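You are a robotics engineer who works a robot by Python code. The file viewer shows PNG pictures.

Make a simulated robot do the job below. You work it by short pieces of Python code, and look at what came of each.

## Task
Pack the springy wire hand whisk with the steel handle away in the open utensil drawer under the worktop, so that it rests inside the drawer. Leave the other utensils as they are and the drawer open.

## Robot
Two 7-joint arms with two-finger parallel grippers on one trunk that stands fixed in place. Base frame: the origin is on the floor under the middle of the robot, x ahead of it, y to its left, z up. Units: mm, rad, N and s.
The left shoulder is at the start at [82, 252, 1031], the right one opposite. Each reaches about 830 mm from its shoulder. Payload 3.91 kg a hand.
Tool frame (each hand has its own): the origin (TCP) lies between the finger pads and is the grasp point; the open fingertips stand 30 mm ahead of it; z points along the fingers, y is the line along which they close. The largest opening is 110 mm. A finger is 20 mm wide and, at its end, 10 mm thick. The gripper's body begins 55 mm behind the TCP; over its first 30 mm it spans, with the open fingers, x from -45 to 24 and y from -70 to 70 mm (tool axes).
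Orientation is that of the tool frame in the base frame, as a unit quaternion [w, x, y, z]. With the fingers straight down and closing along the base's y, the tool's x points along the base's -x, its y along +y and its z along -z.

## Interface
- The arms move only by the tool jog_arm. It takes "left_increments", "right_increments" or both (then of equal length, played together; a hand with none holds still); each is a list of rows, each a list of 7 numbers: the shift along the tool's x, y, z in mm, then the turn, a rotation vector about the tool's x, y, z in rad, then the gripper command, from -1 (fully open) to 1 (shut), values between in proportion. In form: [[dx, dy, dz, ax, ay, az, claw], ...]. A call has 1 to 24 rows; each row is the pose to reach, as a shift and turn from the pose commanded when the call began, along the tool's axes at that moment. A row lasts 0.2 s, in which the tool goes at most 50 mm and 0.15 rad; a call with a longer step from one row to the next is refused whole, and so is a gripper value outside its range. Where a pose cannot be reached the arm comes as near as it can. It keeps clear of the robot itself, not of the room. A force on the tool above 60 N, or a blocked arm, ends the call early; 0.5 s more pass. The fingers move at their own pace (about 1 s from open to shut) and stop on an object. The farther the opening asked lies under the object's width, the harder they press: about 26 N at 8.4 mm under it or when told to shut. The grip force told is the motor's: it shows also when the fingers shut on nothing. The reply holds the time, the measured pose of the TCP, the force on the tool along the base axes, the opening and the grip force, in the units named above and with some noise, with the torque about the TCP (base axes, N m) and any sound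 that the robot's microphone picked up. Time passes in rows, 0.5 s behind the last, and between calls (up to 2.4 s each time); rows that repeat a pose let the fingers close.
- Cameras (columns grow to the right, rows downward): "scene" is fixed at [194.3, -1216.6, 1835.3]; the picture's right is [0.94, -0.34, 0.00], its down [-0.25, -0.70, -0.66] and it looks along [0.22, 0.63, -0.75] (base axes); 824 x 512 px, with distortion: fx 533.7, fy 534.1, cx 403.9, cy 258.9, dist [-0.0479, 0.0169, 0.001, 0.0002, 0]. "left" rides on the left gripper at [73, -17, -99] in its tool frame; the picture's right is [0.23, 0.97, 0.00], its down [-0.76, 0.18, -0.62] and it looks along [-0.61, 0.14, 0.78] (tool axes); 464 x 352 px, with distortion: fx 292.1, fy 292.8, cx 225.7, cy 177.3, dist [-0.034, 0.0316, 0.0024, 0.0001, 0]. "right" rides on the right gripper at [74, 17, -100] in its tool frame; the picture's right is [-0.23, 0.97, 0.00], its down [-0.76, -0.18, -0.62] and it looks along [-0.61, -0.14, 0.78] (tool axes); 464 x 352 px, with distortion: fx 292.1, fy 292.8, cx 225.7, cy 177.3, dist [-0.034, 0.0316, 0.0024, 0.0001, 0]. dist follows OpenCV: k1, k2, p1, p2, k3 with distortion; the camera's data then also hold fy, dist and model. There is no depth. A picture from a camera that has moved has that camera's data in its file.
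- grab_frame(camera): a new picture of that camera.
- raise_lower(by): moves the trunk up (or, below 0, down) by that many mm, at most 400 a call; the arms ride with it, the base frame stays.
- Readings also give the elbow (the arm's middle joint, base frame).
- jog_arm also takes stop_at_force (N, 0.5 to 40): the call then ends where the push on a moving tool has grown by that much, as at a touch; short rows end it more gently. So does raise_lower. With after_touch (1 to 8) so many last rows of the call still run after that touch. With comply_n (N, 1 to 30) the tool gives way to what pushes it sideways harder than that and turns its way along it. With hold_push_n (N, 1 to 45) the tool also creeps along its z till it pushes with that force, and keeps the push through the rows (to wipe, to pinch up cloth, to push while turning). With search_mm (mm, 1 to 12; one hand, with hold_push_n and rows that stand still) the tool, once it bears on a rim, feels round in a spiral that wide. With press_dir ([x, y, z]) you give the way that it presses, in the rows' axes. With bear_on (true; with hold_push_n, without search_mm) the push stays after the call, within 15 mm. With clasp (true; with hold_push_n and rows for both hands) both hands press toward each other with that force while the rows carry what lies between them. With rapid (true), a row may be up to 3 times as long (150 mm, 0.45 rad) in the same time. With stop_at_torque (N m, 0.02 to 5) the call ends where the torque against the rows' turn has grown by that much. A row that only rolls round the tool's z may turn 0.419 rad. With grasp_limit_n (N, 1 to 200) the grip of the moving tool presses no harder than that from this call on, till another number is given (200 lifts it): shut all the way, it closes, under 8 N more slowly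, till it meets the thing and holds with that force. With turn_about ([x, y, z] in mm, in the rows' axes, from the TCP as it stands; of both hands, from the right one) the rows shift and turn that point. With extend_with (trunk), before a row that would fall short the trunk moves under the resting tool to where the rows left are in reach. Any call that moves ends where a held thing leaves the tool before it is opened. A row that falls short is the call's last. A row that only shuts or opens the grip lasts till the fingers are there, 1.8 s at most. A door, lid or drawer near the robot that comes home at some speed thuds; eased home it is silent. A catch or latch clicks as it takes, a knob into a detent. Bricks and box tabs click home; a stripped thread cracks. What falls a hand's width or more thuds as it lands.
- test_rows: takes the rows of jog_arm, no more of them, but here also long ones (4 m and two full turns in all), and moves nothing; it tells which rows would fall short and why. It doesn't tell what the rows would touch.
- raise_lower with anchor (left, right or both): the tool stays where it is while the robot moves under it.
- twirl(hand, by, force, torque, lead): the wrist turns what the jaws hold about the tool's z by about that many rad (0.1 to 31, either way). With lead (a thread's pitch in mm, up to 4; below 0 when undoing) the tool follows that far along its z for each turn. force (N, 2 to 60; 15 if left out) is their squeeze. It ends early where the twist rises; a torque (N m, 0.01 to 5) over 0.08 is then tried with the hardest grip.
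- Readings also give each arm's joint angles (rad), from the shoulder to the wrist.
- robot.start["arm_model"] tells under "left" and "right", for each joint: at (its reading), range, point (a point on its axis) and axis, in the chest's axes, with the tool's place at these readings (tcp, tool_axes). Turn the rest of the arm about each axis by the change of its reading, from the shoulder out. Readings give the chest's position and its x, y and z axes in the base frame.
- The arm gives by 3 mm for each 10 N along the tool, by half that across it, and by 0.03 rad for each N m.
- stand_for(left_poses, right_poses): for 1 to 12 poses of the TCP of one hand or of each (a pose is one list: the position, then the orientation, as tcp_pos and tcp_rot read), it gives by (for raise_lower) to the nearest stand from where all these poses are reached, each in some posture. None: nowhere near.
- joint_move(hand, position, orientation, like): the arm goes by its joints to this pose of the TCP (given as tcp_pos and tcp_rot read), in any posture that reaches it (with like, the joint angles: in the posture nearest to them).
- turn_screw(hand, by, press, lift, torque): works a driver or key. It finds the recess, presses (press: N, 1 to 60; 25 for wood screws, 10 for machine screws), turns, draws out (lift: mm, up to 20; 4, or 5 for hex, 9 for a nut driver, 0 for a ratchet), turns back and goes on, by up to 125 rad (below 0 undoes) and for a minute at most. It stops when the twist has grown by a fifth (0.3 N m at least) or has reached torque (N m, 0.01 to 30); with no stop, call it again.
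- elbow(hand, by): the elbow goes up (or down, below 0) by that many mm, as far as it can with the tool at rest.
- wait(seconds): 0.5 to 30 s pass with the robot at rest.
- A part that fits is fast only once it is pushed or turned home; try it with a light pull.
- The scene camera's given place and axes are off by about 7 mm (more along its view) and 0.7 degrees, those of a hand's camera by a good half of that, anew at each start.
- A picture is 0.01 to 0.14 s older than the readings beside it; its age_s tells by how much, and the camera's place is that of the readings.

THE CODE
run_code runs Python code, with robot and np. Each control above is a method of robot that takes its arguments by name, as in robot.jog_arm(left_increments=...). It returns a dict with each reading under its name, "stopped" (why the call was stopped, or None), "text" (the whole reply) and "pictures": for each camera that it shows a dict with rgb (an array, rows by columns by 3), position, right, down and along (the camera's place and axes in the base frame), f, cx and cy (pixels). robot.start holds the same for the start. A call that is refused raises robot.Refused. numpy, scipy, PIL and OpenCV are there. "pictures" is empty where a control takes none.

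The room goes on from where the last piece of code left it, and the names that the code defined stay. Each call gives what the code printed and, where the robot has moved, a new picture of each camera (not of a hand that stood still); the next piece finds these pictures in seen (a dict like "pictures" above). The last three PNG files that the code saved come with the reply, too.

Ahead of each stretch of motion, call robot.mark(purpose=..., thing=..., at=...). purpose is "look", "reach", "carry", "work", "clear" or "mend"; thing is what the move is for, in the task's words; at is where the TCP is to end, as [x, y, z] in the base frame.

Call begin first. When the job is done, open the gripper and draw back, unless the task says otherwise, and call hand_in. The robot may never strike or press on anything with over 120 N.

Request:
begin()

```text
The code runs in /workdir/runs/start0.
t: 0.0
left_tcp_pos: [431.8, -7.3, 1178.9]
left_tcp_rot: [0.0, 0.0, 1.0, 0.001]
left_wrist_force: [-0.1, 0.8, -0.3]
left_moment: [0.04, 0.01, 0.0]
left_gripper_width: 109.9
left_gripper_force: 0.1
left_joint angles: [2.763, 0.094, -1.302, 1.269, 2.094, -2.011, 1.377]
left_elbow: [352.0, 253.6, 1226.1]
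right_tcp_pos: [358.9, -385.7, 1108.9]
right_tcp_rot: [0.0, 0.0, 1.0, 0.0]
right_wrist_force: [-0.8, 0.0, 0.3]
right_moment: [0.01, 0.01, 0.02]
right_gripper_width: 110.0
right_gripper_force: 0.0
right_joint angles: [0.667, 2.129, 0.442, 1.958, 2.295, -1.766, 0.571]
right_elbow: [97.4, -524.2, 1220.0]
trunk travel left (down, up): [-292.0, 223.0]
chest position: [66.2, -0.1, 1042.0]
chest axes: [[0.8286, -0.0002, -0.5598], [0.0002, 1.0, 0.0], [0.5598, -0.0001, 0.8286]]
at 0 s; pictures: scene, right, left
```

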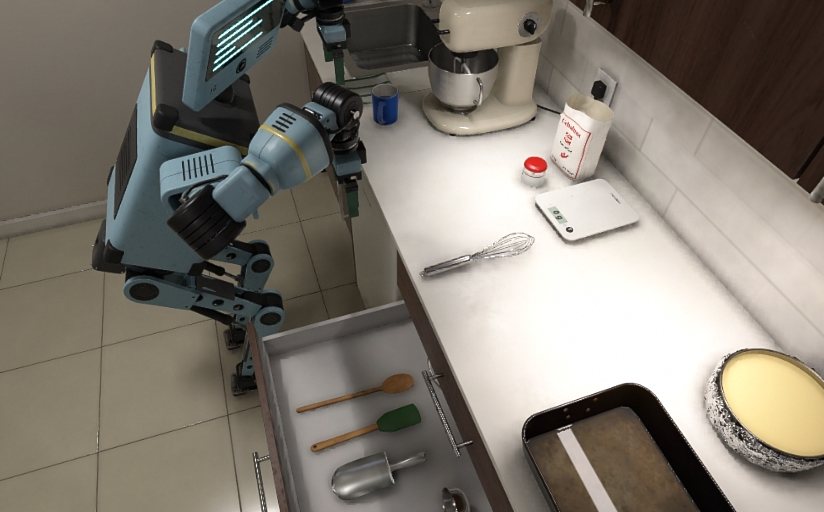

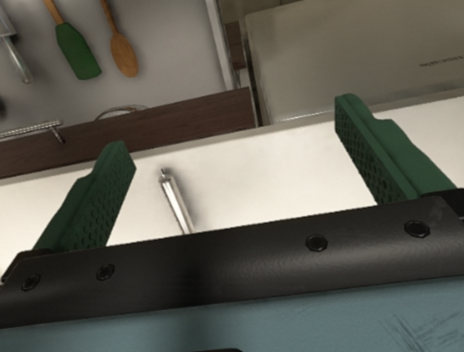

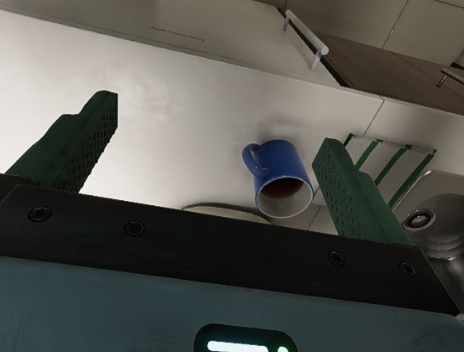

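```python
import cv2, json
from PIL import Image
from scipy.spatial.transform import Rotation as Rot
S=robot.start
print(S.keys())
for k,p in S['pictures'].items():
    print(k,{a:b for a,b in p.items() if a!='rgb'})
print(S['arm_model'])
def crop(p,box,s,name):
    im=Image.fromarray(p['rgb']).crop(box); im=im.resize((im.width*s,im.height*s),Image.BICUBIC); im.save(name)
P0=S['pictures']
crop(P0['scene'],(390,200,570,310),6,'a.png')
crop(P0['scene'],(220,270,540,512),4,'b.png')
crop(P0['right'],(0,0,464,352),3,'c.png')
```

```text
dict_keys(['stopped', 'text', 't', 'left_tcp_pos', 'left_tcp_rot', 'left_wrist_force', 'left_moment', 'left_gripper_width', 'left_gripper_force', 'left_joint angles', 'left_elbow', 'right_tcp_pos', 'right_tcp_rot', 'right_wrist_force', 'right_moment', 'right_gripper_width', 'right_gripper_force', 'right_joint angles', 'right_elbow', 'trunk travel left (down, up)', 'chest position', 'chest axes', 'pictures', 'arm_model'])
scene {'position': array([  194.3, -1216.6,  1835.3]), 'right': array([ 0.9413, -0.3377,  0.    ]), 'down': array([-0.2524, -0.7035, -0.6644]), 'along': array([ 0.2243,  0.6253, -0.7474]), 'f': 533.7, 'cx': 403.9, 'cy': 258.9, 'fy': 534.1, 'dist': array([-0.0479,  0.0169,  0.001 ,  0.0002,  0.    ]), 'model': 'radial', 'age_s': 0.078}
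right {'position': array([ 284.1, -367.8, 1209.5]), 'right': array([2.270e-01, 9.739e-01, 7.000e-04]), 'down': array([ 0.7609, -0.1778,  0.6241]), 'along': array([ 0.608 , -0.1412, -0.7814]), 'f': 292.1, 'cx': 225.7, 'cy': 177.3, 'fy': 292.8, 'dist': array([-0.034 ,  0.0316,  0.0024,  0.0001,  0.    ]), 'model': 'radial', 'age_s': 0.089}
left {'position': array([ 358.6,  -23.6, 1278.2]), 'right': array([-0.2266,  0.974 ,  0.002 ]), 'down': array([0.7623, 0.1762, 0.6228]), 'along': array([ 0.6062,  0.1426, -0.7824]), 'f': 292.1, 'cx': 225.7, 'cy': 177.3, 'fy': 292.8, 'dist': array([-0.034 ,  0.0316,  0.0024,  0.0001,  0.    ]), 'model': 'radial', 'age_s': 0.079}
{'left': {'at': [2.76233, 0.09338, -1.30219, 1.26833, 2.09527, -2.0101, 1.37672], 'range': [[-1.15192, 2.96706], [-0.40143, 2.56563], [-2.56563, 2.56563], [0.03491, 2.51327], [-2.86234, 2.86234], [-2.00713, 2.00713], [-3.00197, 3.00197]], 'point': [[20.0, 182.0, 0.0], [20.0, 252.0, 0.0], [56.8, 261.3, 92.3], [136.3, 254.3, 313.2], [139.6, 178.2, 382.3], [120.0, -7.5, 476.1], [150.8, -7.4, 430.5]], 'axis': [[0.0, -1.0, 0.0], [-0.9289, 0.0, 0.3703], [-0.3687, -0.0933, -0.9249], [0.9048, -0.2642, -0.334], [0.0936, 0.8885, -0.4491], [-0.8126, -0.1924, -0.5501], [-0.5604, -0.001, 0.8282]], 'slides': [False, False, False, False, False, False, False], 'tcp': [226.5, -7.3, 318.7], 'tool_axes': [[-0.8282, 0.0005, -0.5604], [-0.0001, 1.0, 0.0011], [0.5604, 0.001, -0.8282]]}, 'right': {'at': [0.66654, 2.13, 0.44122, 1.95826, 2.29598, -1.76645, 0.5709], 'range': [[-1.15192, 2.96706], [-0.40143, 2.56563], [-2.56563, 2.56563], [0.03491, 2.51327], [-2.86234, 2.86234], [-2.00713, 2.00713], [-3.00197, 3.00197]], 'point': [[20.0, -182.0, 0.0], [20.0, -252.0, 0.0], [-12.7, -336.6, 41.6], [-74.5, -527.3, 164.1], [-21.6, -496.2, 246.5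], [98.4, -385.5, 376.7], [129.2, -385.5, 331.2]], 'axis': [[0.0, -1.0, 0.0], [-0.786, 0.0, -0.6183], [-0.328, -0.8477, 0.4169], [-0.8096, 0.4796, 0.3384], [0.5747, 0.5301, 0.6235], [0.4474, -0.8414, 0.303], [0.5605, -0.0002, -0.8282]], 'slides': [False, False, False, False, False, False, False], 'tcp': [204.9, -385.5, 219.4], 'tool_axes': [[-0.8282, 0.0001, -0.5605], [0.0002, 1.0, -0.0002], [0.5605, -0.0002, -0.8282]]}}
at 0 s; pictures: a.png, b.png, c.png
```

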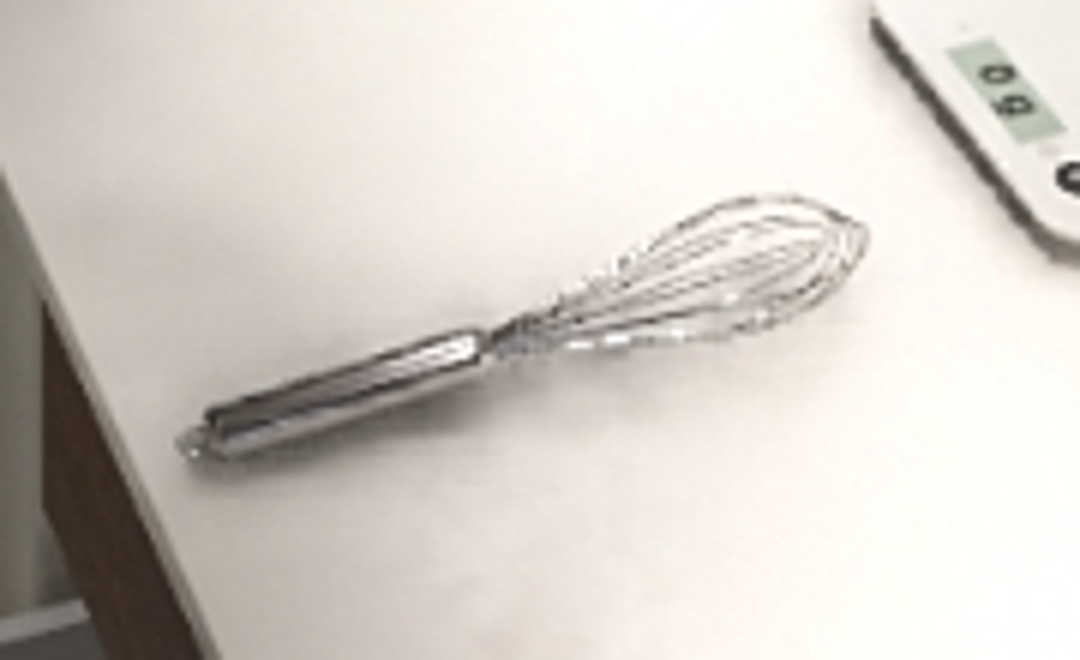

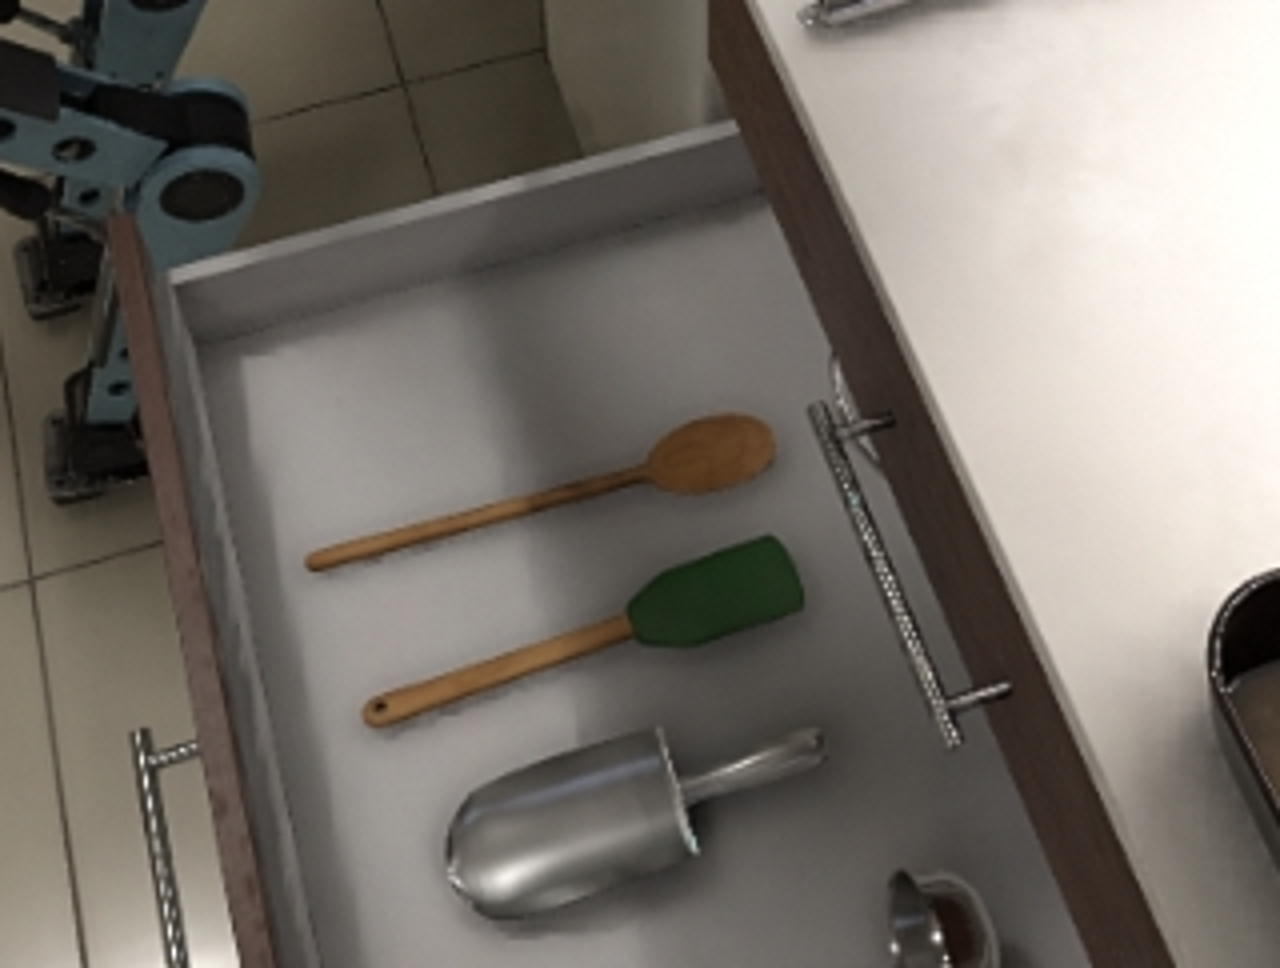

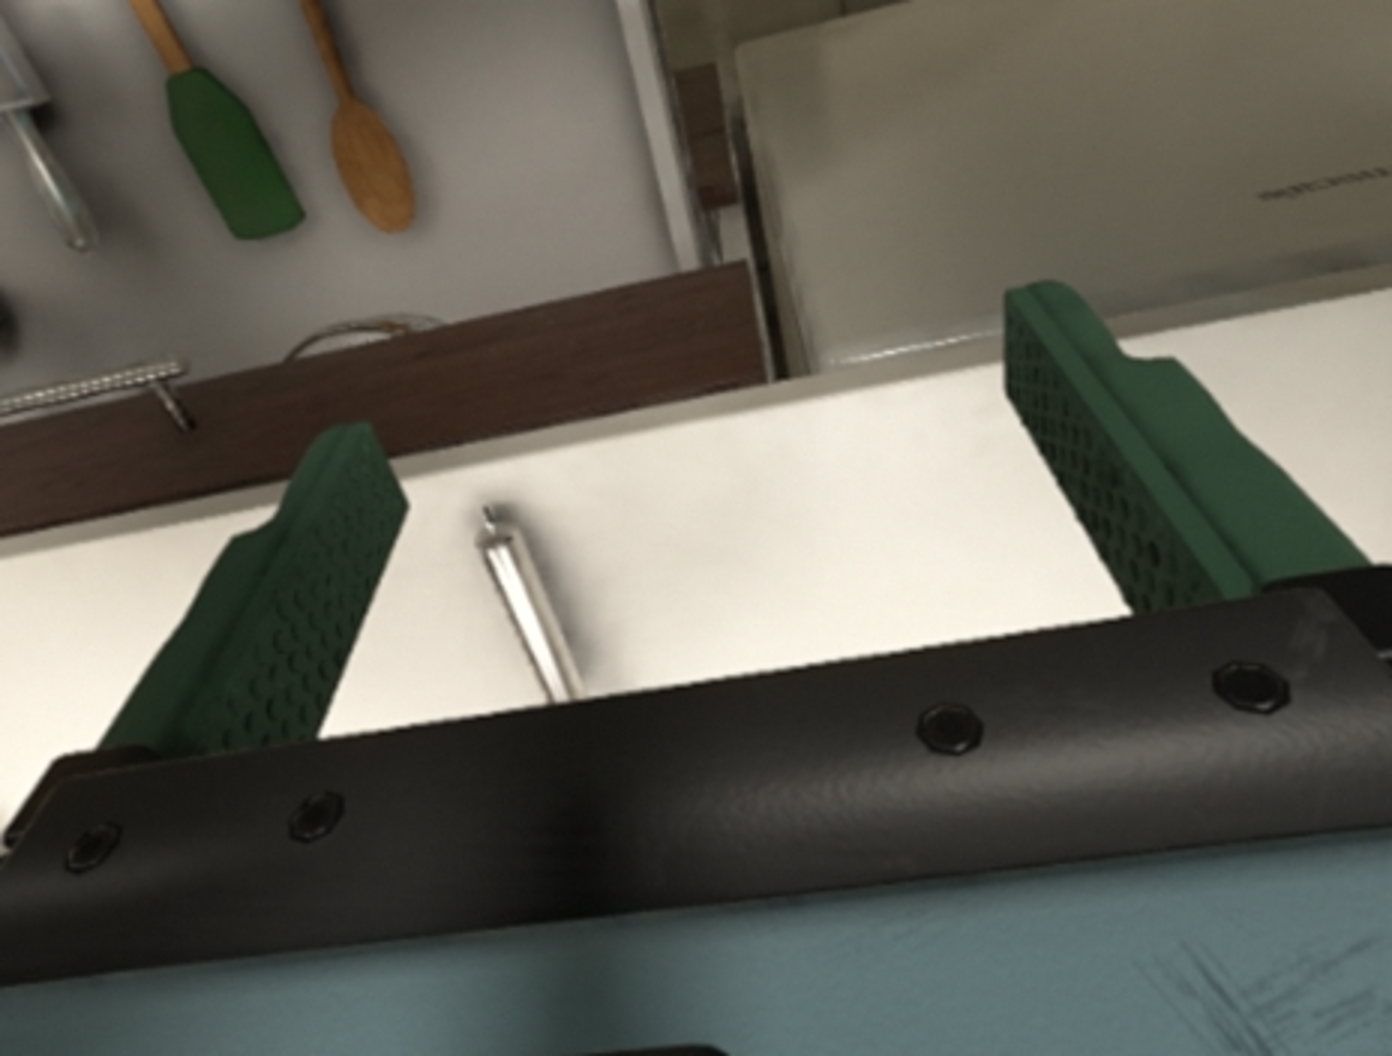

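```python
np.set_printoptions(precision=1,suppress=True)
def ray(p,u,v):
    K=np.array([[p['f'],0,p['cx']],[0,p['fy'],p['cy']],[0,0,1]])
    x,y=cv2.undistortPoints(np.array([[[u,v]]],float),K,np.array(p['dist']))[0,0]
    d=x*p['right']+y*p['down']+p['along']
    return np.array(p['position'],float),d/np.linalg.norm(d)
def onz(p,u,v,z):
    o,d=ray(p,u,v); return o+d*(z-o[2])/d[2]
def tri(*rs):
    A=np.zeros((3,3));b=np.zeros(3)
    for o,d in rs:
        M=np.eye(3)-np.outer(d,d);A+=M;b+=M@o
    X=np.linalg.solve(A,b)
    return X,[round(float(np.linalg.norm(np.cross(X-o,d))),1) for o,d in rs]
def proj(p,X):
    X=np.atleast_2d(X).astype(float)-p['position']
    C=np.stack([X@p['right'],X@p['down'],X@p['along']],1)
    K=np.array([[p['f'],0,p['cx']],[0,p['fy'],p['cy']],[0,0,1]])
    return cv2.projectPoints(C,np.zeros(3),np.zeros(3),K,np.array(p['dist']))[0][:,0]
sc,rc=P0['scene'],P0['right']
A=lambda u,v:(390+(u+.5)/6-.5,200+(v+.5)/6-.5)
B=lambda u,v:(220+(u+.5)/4-.5,270+(v+.5)/4-.5)
C=lambda u,v:((u+.5)/3-.5,(v+.5)/3-.5)
for n,s,r in [('ring tip',A(178,447),C(488,508)),('handle end',A(213,435),C(496,540)),('spoon tip',B(776,442),C(397,232)),('spoon neck',B(648,472),C(348,100)),('spat neck',B(630,626),C(180,72)),
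 ('spat c1',B(775,535),C(305,217)),('spat c2',B(804,603),C(240,238)),('scoop end',B(825,742),C(86,249)),('bar end',B(818,405),C(187,366)),('bar foot',B(890,420),C(188,428)),('front low corner',B(710,57),C(748,260))]:
    print(n,*tri(ray(sc,*s),ray(rc,*r)))
```

```text
ring tip [ 487.6 -498.2  909.6] [1.7, 1.7]
handle end [ 501.6 -499.5  913.2] [1.0, 1.0]
spoon tip [ 442.5 -598.6  626.2] [0.4, 0.4]
spoon neck [ 359.2 -592.7  628.9] [0.2, 0.2]
spat neck [ 319.7 -684.6  627.5] [2.2, 2.2]
spat c1 [ 420.1 -656.1  622.1] [0.0, 0.0]
spat c2 [ 421.3 -704.6  624.8] [0.8, 0.8]
scoop end [ 399.2 -795.3  645.6] [1.1, 1.1]
bar end [ 437.5 -670.9  793.9] [0.1, 0.1]
bar foot [ 471.8 -692.5  793.3] [0.4, 0.4]
front low corner [ 476.7 -371.2  731.1] [2.1, 2.1]
at 0 s; pictures: none, as the robot has not moved
```

```python
for n,s,z in [('ring',A(178,447),910),('h end',A(213,435),912),('h front',A(482,346),922),('tip',A(868,232),940),('wide1',A(750,200),935),('wide2',A(795,312),935),('edge',A(15,190),900),('edge',A(220,650),900)]:
    print(n,onz(sc,*s,z))
for n,s,z in [('h end',C(496,540),912),('h',C(568,698),919),('edge',C(0,557),900),('edge',C(1000,367),900)]:
    print('R',n,onz(rc,*s,z))
for n,s,z in [('floor corner',B(200,345),618),('floor side',B(765,190),618),('floor front',B(320,960),618),('spoon end',B(308,563),625),('spoon side',B(720,413),626)]:
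    print(n,onz(sc,*s,z))
for z in (680,690,700,710):
    print(z,'wall top',onz(sc,*B(172,277),z),onz(sc,*B(735,128),z),'R',onz(rc,*C(628,0),z),onz(rc,*C(690,268),z),'front',onz(sc,*B(122,215),z+20),onz(sc,*B(258,965),z+20))
crop(P0['scene'],(220,290,430,420),6,'b.png')
crop(P0['scene'],(150,60,450,290),4,'a.png')
```

```text
ring [ 489.2 -497.4  910. ]
h end [ 503.1 -497.9  912. ]
h front [ 612.9 -498.9  922. ]
tip [ 770.8 -509.5  940. ]
wide1 [ 738.6 -474.4  935. ]
wide2 [ 726.8 -533.6  935. ]
edge [ 478.3 -338.7  900. ]
edge [ 472.6 -584.2  900. ]
R h end [ 501.3 -500.1  912. ]
R h [ 600.1 -497.7  919. ]
R edge [ 466.3 -734.2  900. ]
R edge [ 472.2 -281.   900. ]
floor corner [ 110.8 -400.2  618. ]
floor side [ 504.7 -408.6  618. ]
floor front [ 101.1 -806.   618. ]
spoon end [ 145.4 -579.5  625. ]
spoon side [ 415.7 -567.1  626. ]
680 wall top [ 107.2 -385.7  680. ] [ 487.5 -394.9  680. ] R [ 341.9 -407.9  680. ] [ 491.7 -408.2  680. ] front [  86.3 -342.   700. ] [  77.2 -825.6  700. ]
690 wall top [ 108.  -392.9  690. ] [ 485.  -402.1  690. ] R [ 340.8 -407.2  690. ] [ 487.7 -407.4  690. ] front [  87.3 -349.7  710. ] [  78.3 -829.   710. ]
700 wall top [ 108.7 -400.1  700. ] [ 482.4 -409.2  700. ] R [ 339.8 -406.4  700. ] [ 483.8 -406.7  700. ] front [  88.3 -357.4  720. ] [  79.3 -832.5  720. ]
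710 wall top [ 109.5 -407.3  710. ] [ 479.9 -416.3  710. ] R [ 338.7 -405.7  710. ] [ 479.9 -405.9  710. ] front [  89.2 -365.1  730. ] [  80.3 -835.9  730. ]
at 0 s; pictures: b.png, a.png
```

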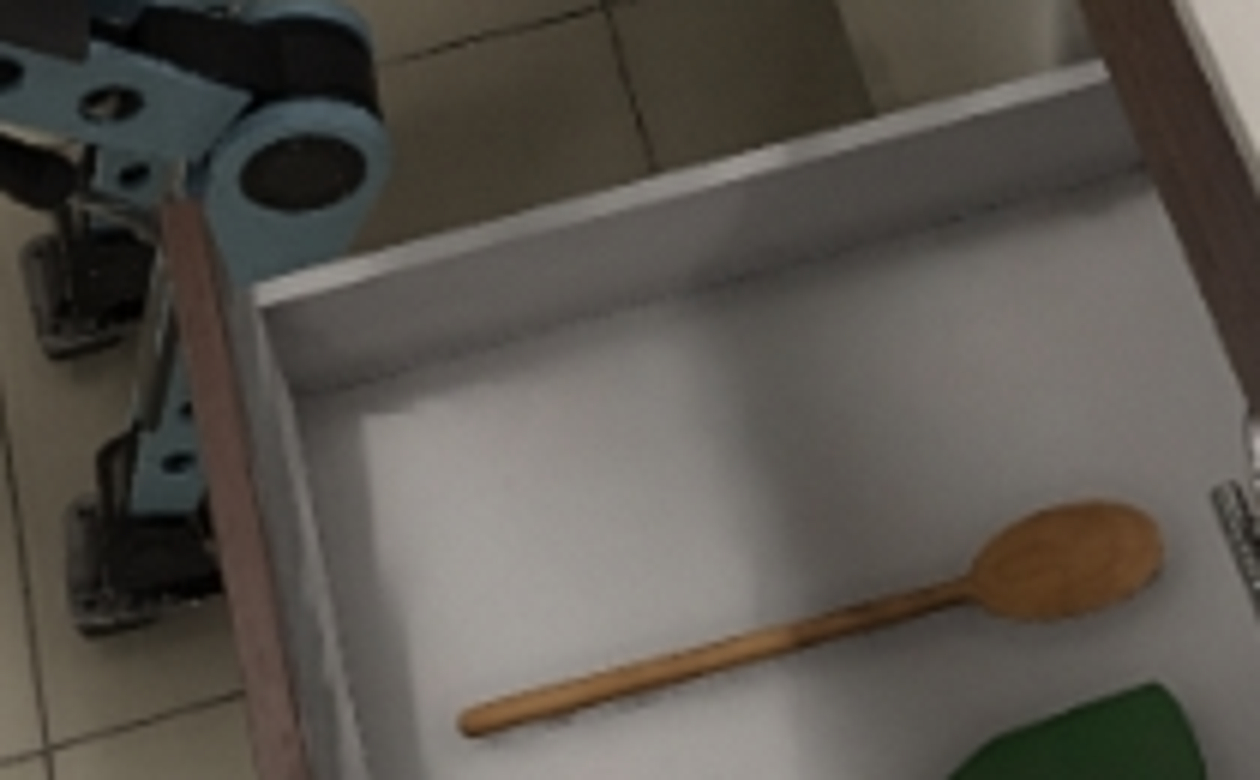

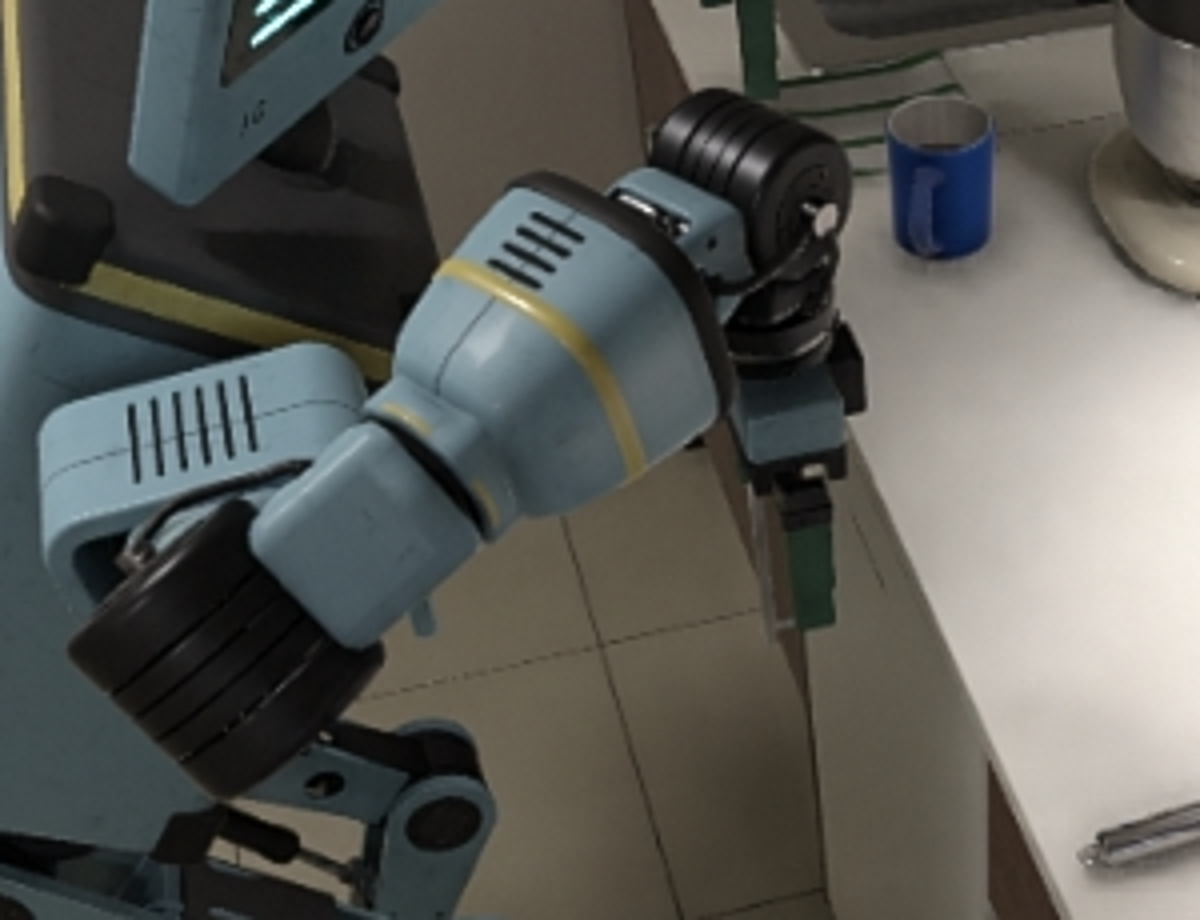

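```python
def q2R(q): return Rot.from_quat([q[1],q[2],q[3],q[0]])
def R2q(R): x,y,z,w=R.as_quat(); return [w,x,y,z]
Rd=q2R([0,0,1,0])
cmdP=np.array(S['right_tcp_pos'],float); cmdR=q2R(S['right_tcp_rot'])
def row(P,R,g):
    return [*map(float,cmdR.inv().apply(np.array(P,float)-cmdP)),*map(float,(cmdR.inv()*R).as_rotvec()),float(g)]
print(robot.stand_for(right_poses=[[578,-499,934,0,0,1,0],[578,-499,1000,0,0,1,0],[238,-490,990,0,0,1,0],[238,-490,650,0,0,1,0]])['text'])
print(robot.test_rows(right_increments=[row(p,Rd,0) for p in [(540,-499,1020),(578,-499,934),(578,-499,1000),(400,-495,1000),(238,-490,980),(238,-490,800),(238,-490,700),(238,-490,645)]])['text'])
```

```text
by: 0.0
every row is in reach
at 0 s; pictures: scene
```

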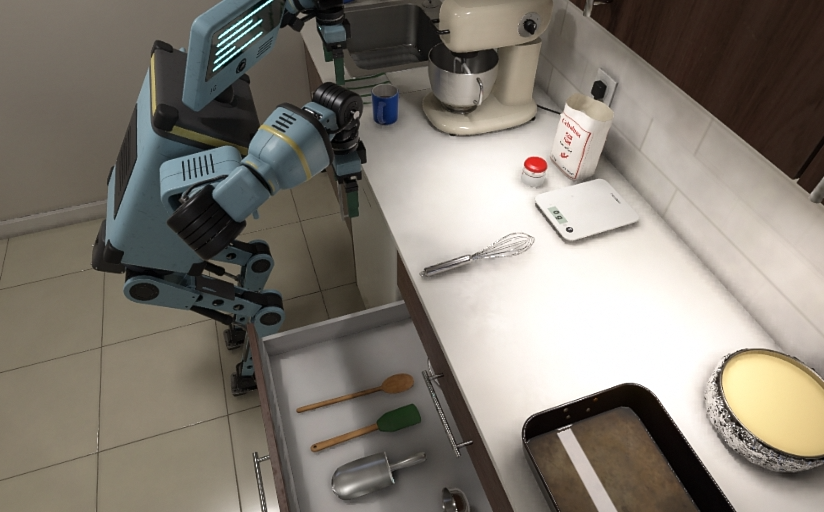

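```python
from scipy.interpolate import CubicSpline, BSpline
def path(pts,step=36,n=None):
    pts=np.array([cmdP]+[np.array(p,float) for p in pts])
    k=min(2,len(pts)-1)
    t=np.r_[[0]*k,np.linspace(0,1,len(pts)-k+1),[1]*k]
    c=BSpline(t,pts,k)(np.linspace(0,1,600))
    s=np.r_[0,np.cumsum(np.linalg.norm(np.diff(c,axis=0),axis=1))]
    if n is None: n=int(max(3,np.ceil(s[-1]/step)+2))
    w=np.minimum(1,np.minimum(np.arange(1,n+1),np.arange(n,0,-1))/3.); f=np.cumsum(w)/w.sum()
    return np.stack([np.interp(f*s[-1],s,c[:,i]) for i in range(3)],1),f
grip=-1.
def go(pts,R=None,g=None,step=36,n=None,**kw):
    global cmdP,cmdR,grip
    R=cmdR if R is None else R; g=grip if g is None else g
    ps,f=path(pts,step,n); rv=(cmdR.inv()*R).as_rotvec()
    rows=[row(p,cmdR*Rot.from_rotvec(rv*a),g) for p,a in zip(ps,f)]
    r=robot.jog_arm(right_increments=rows,**kw)
    grip=g
    if r['stopped']: cmdP=np.array(r['right_tcp_pos'],float); cmdR=q2R(r['right_tcp_rot'])
    else: cmdP=ps[-1]; cmdR=R
    print(r['text']); return r
gw=lambda w:1-2*w/110
robot.mark(purpose='reach',thing='wire hand whisk',at=[580,-499,985])
r=go([(520,-499,1080),(580,-499,985)],R=Rd,g=gw(56))
```

```text
t: 2.6
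left_tcp_pos: [432.0, -7.4, 1178.9]
left_tcp_rot: [0.0, 0.0, 1.0, 0.001]
left_wrist_force: [0.1, 1.0, 0.0]
left_moment: [0.01, 0.01, 0.01]
left_gripper_width: 109.9
left_gripper_force: 0.0
left_joint angles: [2.763, 0.093, -1.302, 1.269, 2.094, -2.011, 1.377]
left_elbow: [352.0, 253.6, 1226.1]
right_tcp_pos: [580.5, -499.2, 984.0]
right_tcp_rot: [0.0, 0.0, 1.0, 0.0]
right_wrist_force: [0.1, -0.3, -0.1]
right_moment: [-0.03, 0.02, -0.03]
right_gripper_width: 55.7
right_gripper_force: 0.1
right_joint angles: [-0.188, 2.346, 0.539, 1.121, 2.213, -1.475, 0.012]
right_elbow: [272.3, -477.8, 1185.8]
right joints allow a turn about the tool's z of: [3.142, -3.142]
trunk travel left (down, up): [-292.0, 223.0]
chest position: [66.4, -0.2, 1042.0]
chest axes: [[0.8285, 0.0, -0.56], [0.0, 1.0, 0.0001], [0.56, -0.0001, 0.8285]]
at 3 s; pictures: scene, right
```

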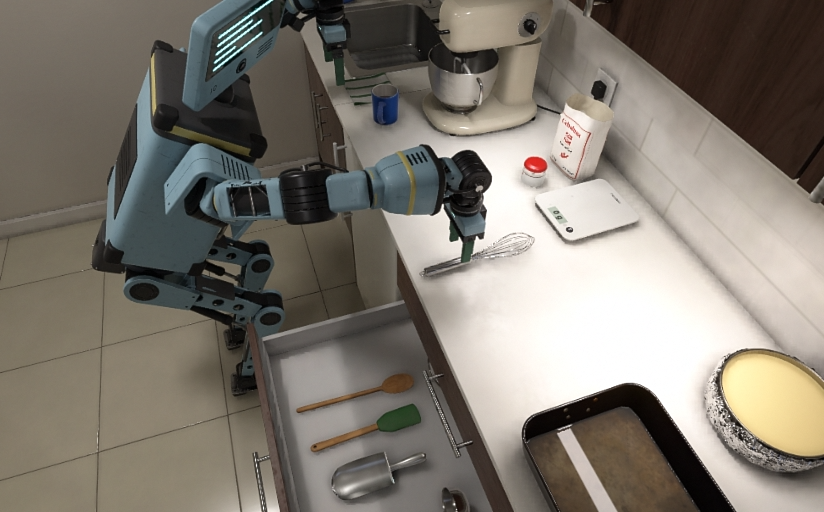

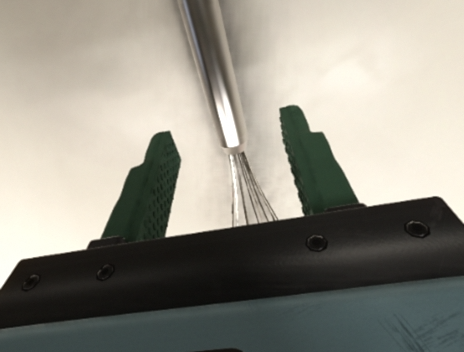

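```python
P1=seen; r1=seen['right']
crop(r1,(140,0,340,240),5,'a.png')
crop(seen['scene'],(400,170,560,300),7,'b.png')
print(tri(ray(r1,235,150),ray(sc,*A(482,346))))
for z in (910,915,920,925):
    print(z,onz(r1,235,150,z),onz(r1,176,0,z),onz(r1,219,0,z),onz(r1,254,222,z+5))
T=np.array(r['right_tcp_pos'])
pts=[T+[dx,dy,-30] for dx in(-10,10) for dy in(-28,28)]
print(proj(r1,pts)); print((proj(seen['scene'],pts+[T+[-10,-38,-30],T+[10,-38,-30]])-[400,170])*7)
```

```text
(array([ 611.5, -500.1,  922.8]), [0.9, 0.9])
910 [ 618.7 -501.6  910. ] [ 521.5 -512.1  910. ] [ 526.6 -490.5  910. ] [ 689.3 -500.4  915. ]
915 [ 615.4 -501.1  915. ] [ 521.1 -511.2  915. ] [ 526.  -490.2  915. ] [ 683.9 -499.9  920. ]
920 [ 612.2 -500.5  920. ] [ 520.6 -510.3  920. ] [ 525.4 -490.   920. ] [ 678.5 -499.3  925. ]
925 [ 609.  -499.9  925. ] [ 520.2 -509.5  925. ] [ 524.8 -489.7  925. ] [ 673.  -498.8  930. ]
[[167.5 129.5]
 [278.8 106. ]
 [180.2 161.2]
 [283.3 141.1]]
[[413.1 640.1]
 [343.5 517.8]
 [471.2 624.1]
 [400.3 502.7]
 [426.  662.7]
 [484.3 646.5]]
at 3 s; pictures: a.png, b.png
```

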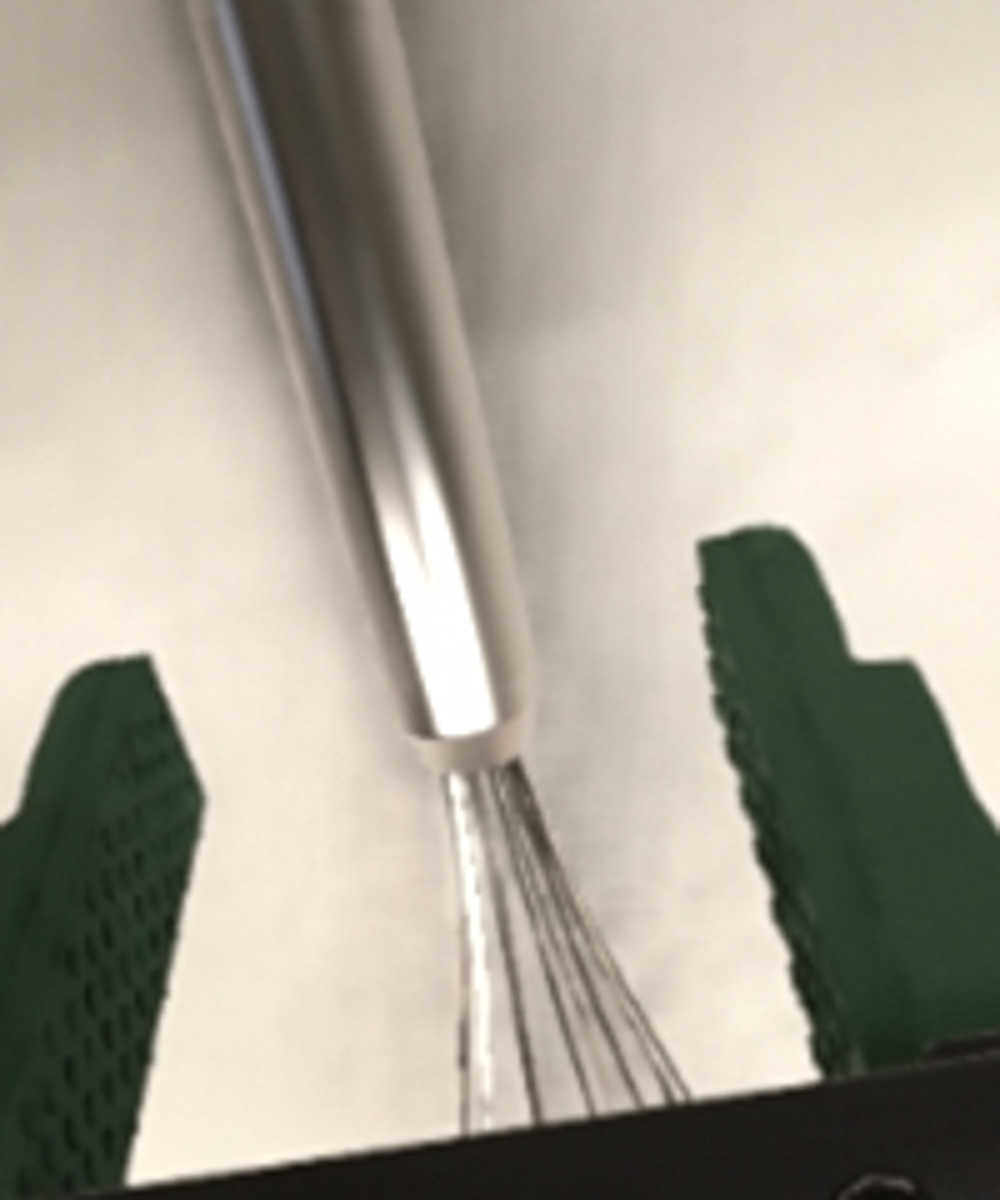

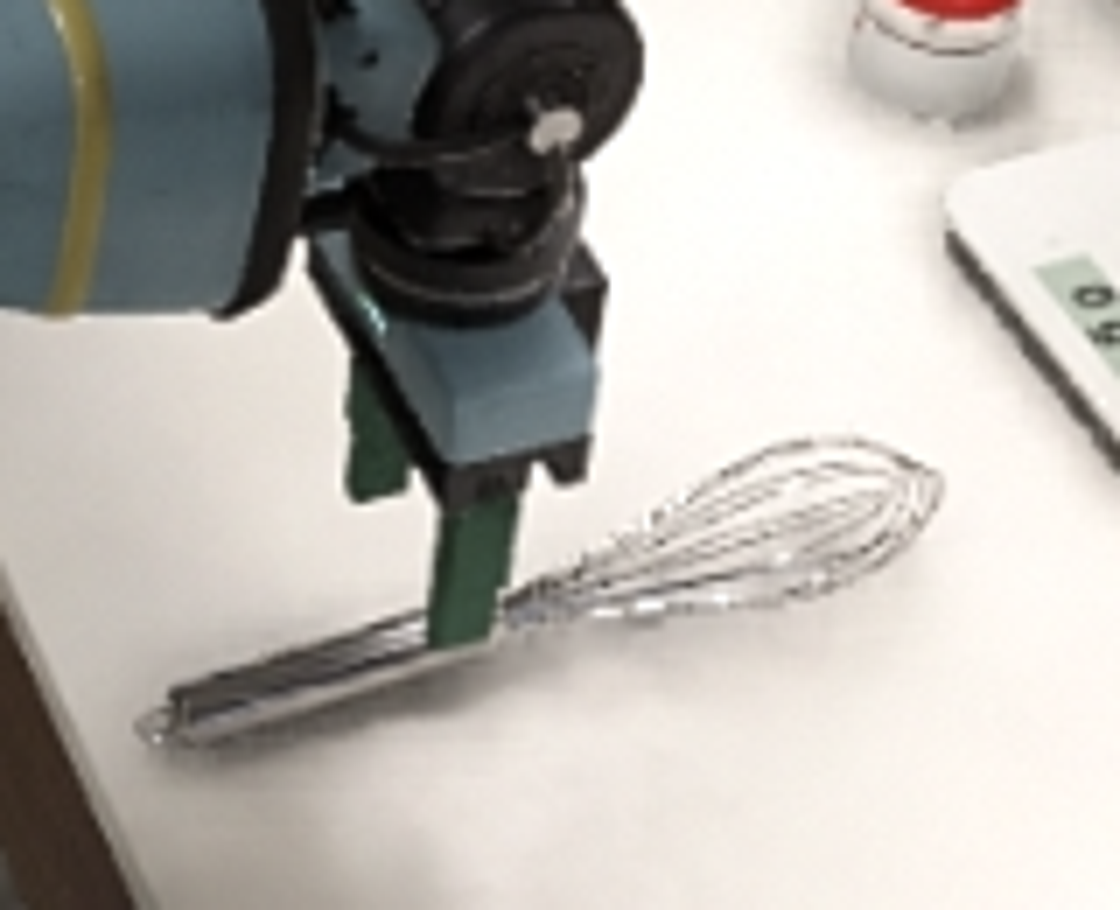

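```python
robot.mark(purpose='reach',thing='wire hand whisk',at=[580,-500,937])
r=go([(580,-500.3,937)],n=5,stop_at_force=6)
if not r['stopped']:
    r=robot.jog_arm(right_increments=[[0,0,0,0,0,0,1]],grasp_limit_n=25); grip=1.
    print(r['text'])
```

```text
t: 5.0
left_tcp_pos: [431.8, -7.3, 1178.9]
left_tcp_rot: [0.0, 0.0, 1.0, 0.001]
left_wrist_force: [0.5, 0.0, 0.0]
left_moment: [-0.01, 0.0, 0.04]
left_gripper_width: 109.9
left_gripper_force: 0.0
left_joint angles: [2.763, 0.093, -1.302, 1.267, 2.094, -2.011, 1.377]
left_elbow: [352.0, 253.6, 1226.1]
right_tcp_pos: [580.6, -500.6, 938.4]
right_tcp_rot: [0.001, 0.0, 1.0, -0.001]
right_wrist_force: [1.0, 0.0, -0.2]
right_moment: [-0.06, 0.01, 0.0]
right_gripper_width: 55.7
right_gripper_force: 0.1
right_joint angles: [-0.243, 2.311, 0.529, 1.183, 2.185, -1.377, 0.038]
right_elbow: [273.1, -483.8, 1168.2]
right joints allow a turn about the tool's z of: [3.142, -3.142]
trunk travel left (down, up): [-292.0, 223.0]
chest position: [66.2, -0.1, 1042.0]
chest axes: [[0.8286, 0.0, -0.5598], [0.0, 1.0, 0.0001], [0.5598, 0.0, 0.8286]]
t: 5.8
left_tcp_pos: [431.8, -7.2, 1178.9]
left_tcp_rot: [0.0, 0.0, 1.0, 0.001]
left_wrist_force: [-0.1, 0.1, 0.9]
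left_mean force: [-0.02, -0.18, -0.12]
left_moment: [-0.04, -0.03, 0.0]
left_gripper_width: 109.9
left_gripper_force: 0.1
left_joint angles: [2.763, 0.093, -1.302, 1.267, 2.094, -2.011, 1.377]
left_elbow: [352.0, 253.6, 1226.1]
right_tcp_pos: [580.6, -500.3, 938.3]
right_tcp_rot: [0.001, 0.0, 1.0, 0.0]
right_wrist_force: [-0.5, -0.9, -0.5]
right_mean force: [-0.03, 0.01, -0.08]
right_moment: [0.0, -0.01, 0.03]
right_gripper_width: 19.5
right_gripper_force: 26.1
right_joint angles: [-0.243, 2.311, 0.529, 1.183, 2.185, -1.375, 0.038]
right_elbow: [273.1, -483.8, 1168.2]
right joints allow a turn about the tool's z of: [3.142, -3.142]
trunk travel left (down, up): [-292.0, 223.0]
chest position: [66.2, -0.1, 1042.0]
chest axes: [[0.8286, 0.0, -0.5598], [0.0, 1.0, 0.0], [0.5598, 0.0, 0.8286]]
at 6 s; pictures: scene, right
```

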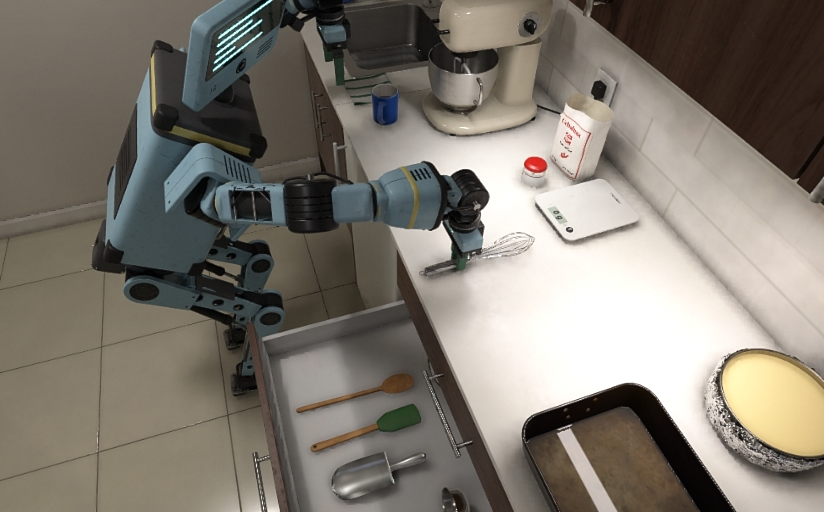

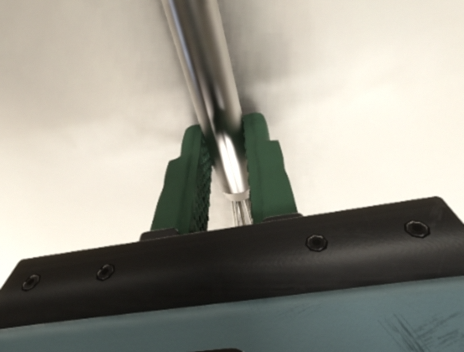

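```python
pts=[(580,-500,1000),(420,-497,995),(238,-490,980),(238,-490,870),(238,-490,790)]
ps,f=path(pts,step=32); print(ps)
t=robot.test_rows(right_increments=[row(p,Rd,1) for p in ps])['text']; print(t)
if 'every row is in reach' in t:
    robot.mark(purpose='carry',thing='wire hand whisk',at=[238,-490,790])
    r=go(pts,step=32)
```

```text
[[ 579.4 -500.2  947.1]
 [ 574.1 -500.   966.4]
 [ 553.5 -499.6  987.8]
 [ 524.7 -499.   996.5]
 [ 494.5 -498.4  997.3]
 [ 464.2 -497.7  996.2]
 [ 434.  -497.   994.7]
 [ 403.8 -496.1  992.9]
 [ 373.7 -495.1  990.9]
 [ 343.5 -494.   988.7]
 [ 313.4 -492.9  985.8]
 [ 284.  -491.8  979.2]
 [ 257.2 -490.7  965.5]
 [ 240.2 -490.1  941. ]
 [ 238.  -490.   911. ]
 [ 238.  -490.   880.8]
 [ 238.  -490.   850.5]
 [ 238.  -490.   820.3]
 [ 238.  -490.   800.1]
 [ 238.  -490.   790. ]]
every row is in reach
t: 10.7
left_tcp_pos: [431.8, -7.2, 1178.9]
left_tcp_rot: [0.0, 0.0, 1.0, 0.001]
left_wrist_force: [0.2, -0.4, 0.1]
left_moment: [-0.01, 0.0, 0.0]
left_gripper_width: 109.9
left_gripper_force: 0.0
left_joint angles: [2.761, 0.094, -1.302, 1.269, 2.094, -2.011, 1.377]
left_elbow: [352.0, 253.6, 1226.1]
right_tcp_pos: [236.4, -489.5, 790.9]
right_tcp_rot: [0.001, 0.001, 1.0, 0.0]
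right_wrist_force: [-0.4, -0.2, 0.5]
right_moment: [-0.01, 0.01, 0.03]
right_gripper_width: 0.0
right_gripper_force: 20.6
right_joint angles: [1.477, 2.112, -1.34, 2.403, 1.522, -1.07, 0.347]
right_elbow: [-27.1, -554.2, 1130.5]
right joints allow a turn about the tool's z of: [2.618, -3.316]
trunk travel left (down, up): [-292.0, 222.0]
chest position: [66.2, -0.1, 1042.1]
chest axes: [[0.8287, 0.0, -0.5597], [0.0, 1.0, 0.0], [0.5597, 0.0, 0.8287]]
stopped in row 20 (right hand): the held thing left the tool; the commanded pose is now the measured one
at 11 s; pictures: scene, right
```

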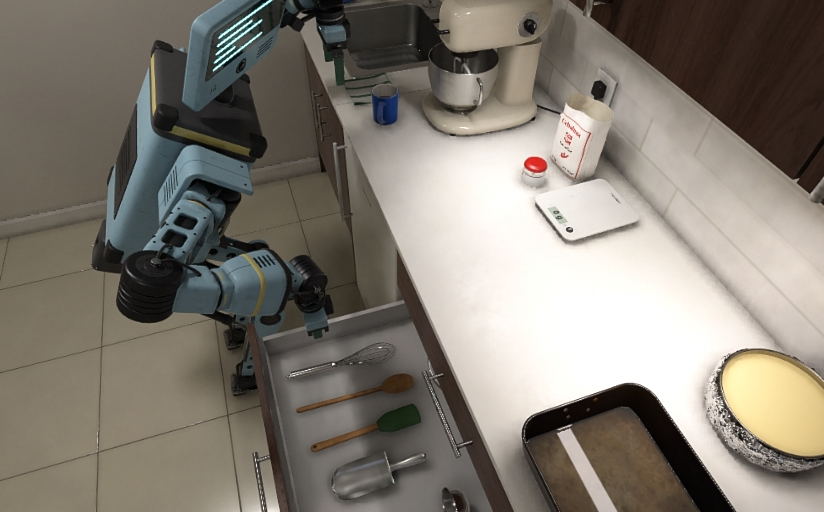

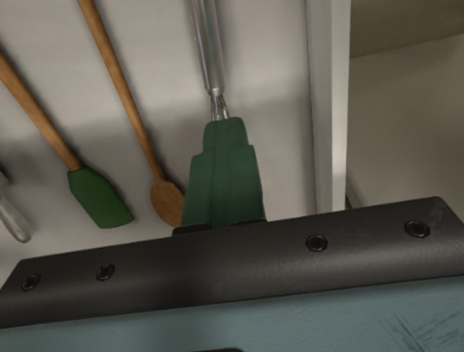

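```python
P2=seen
g=robot.grab_frame(camera='scene'); s3=g['pictures']['scene']; print(g['text'])
g=robot.grab_frame(camera='right'); r3=g['pictures']['right']
crop(P2['scene'],(240,290,450,440),6,'a.png')
crop(s3,(240,290,450,440),6,'b.png')
crop(r3,(0,0,464,352),3,'c.png')
```

```text
taken
at 12 s; pictures: a.png, b.png, c.png
```

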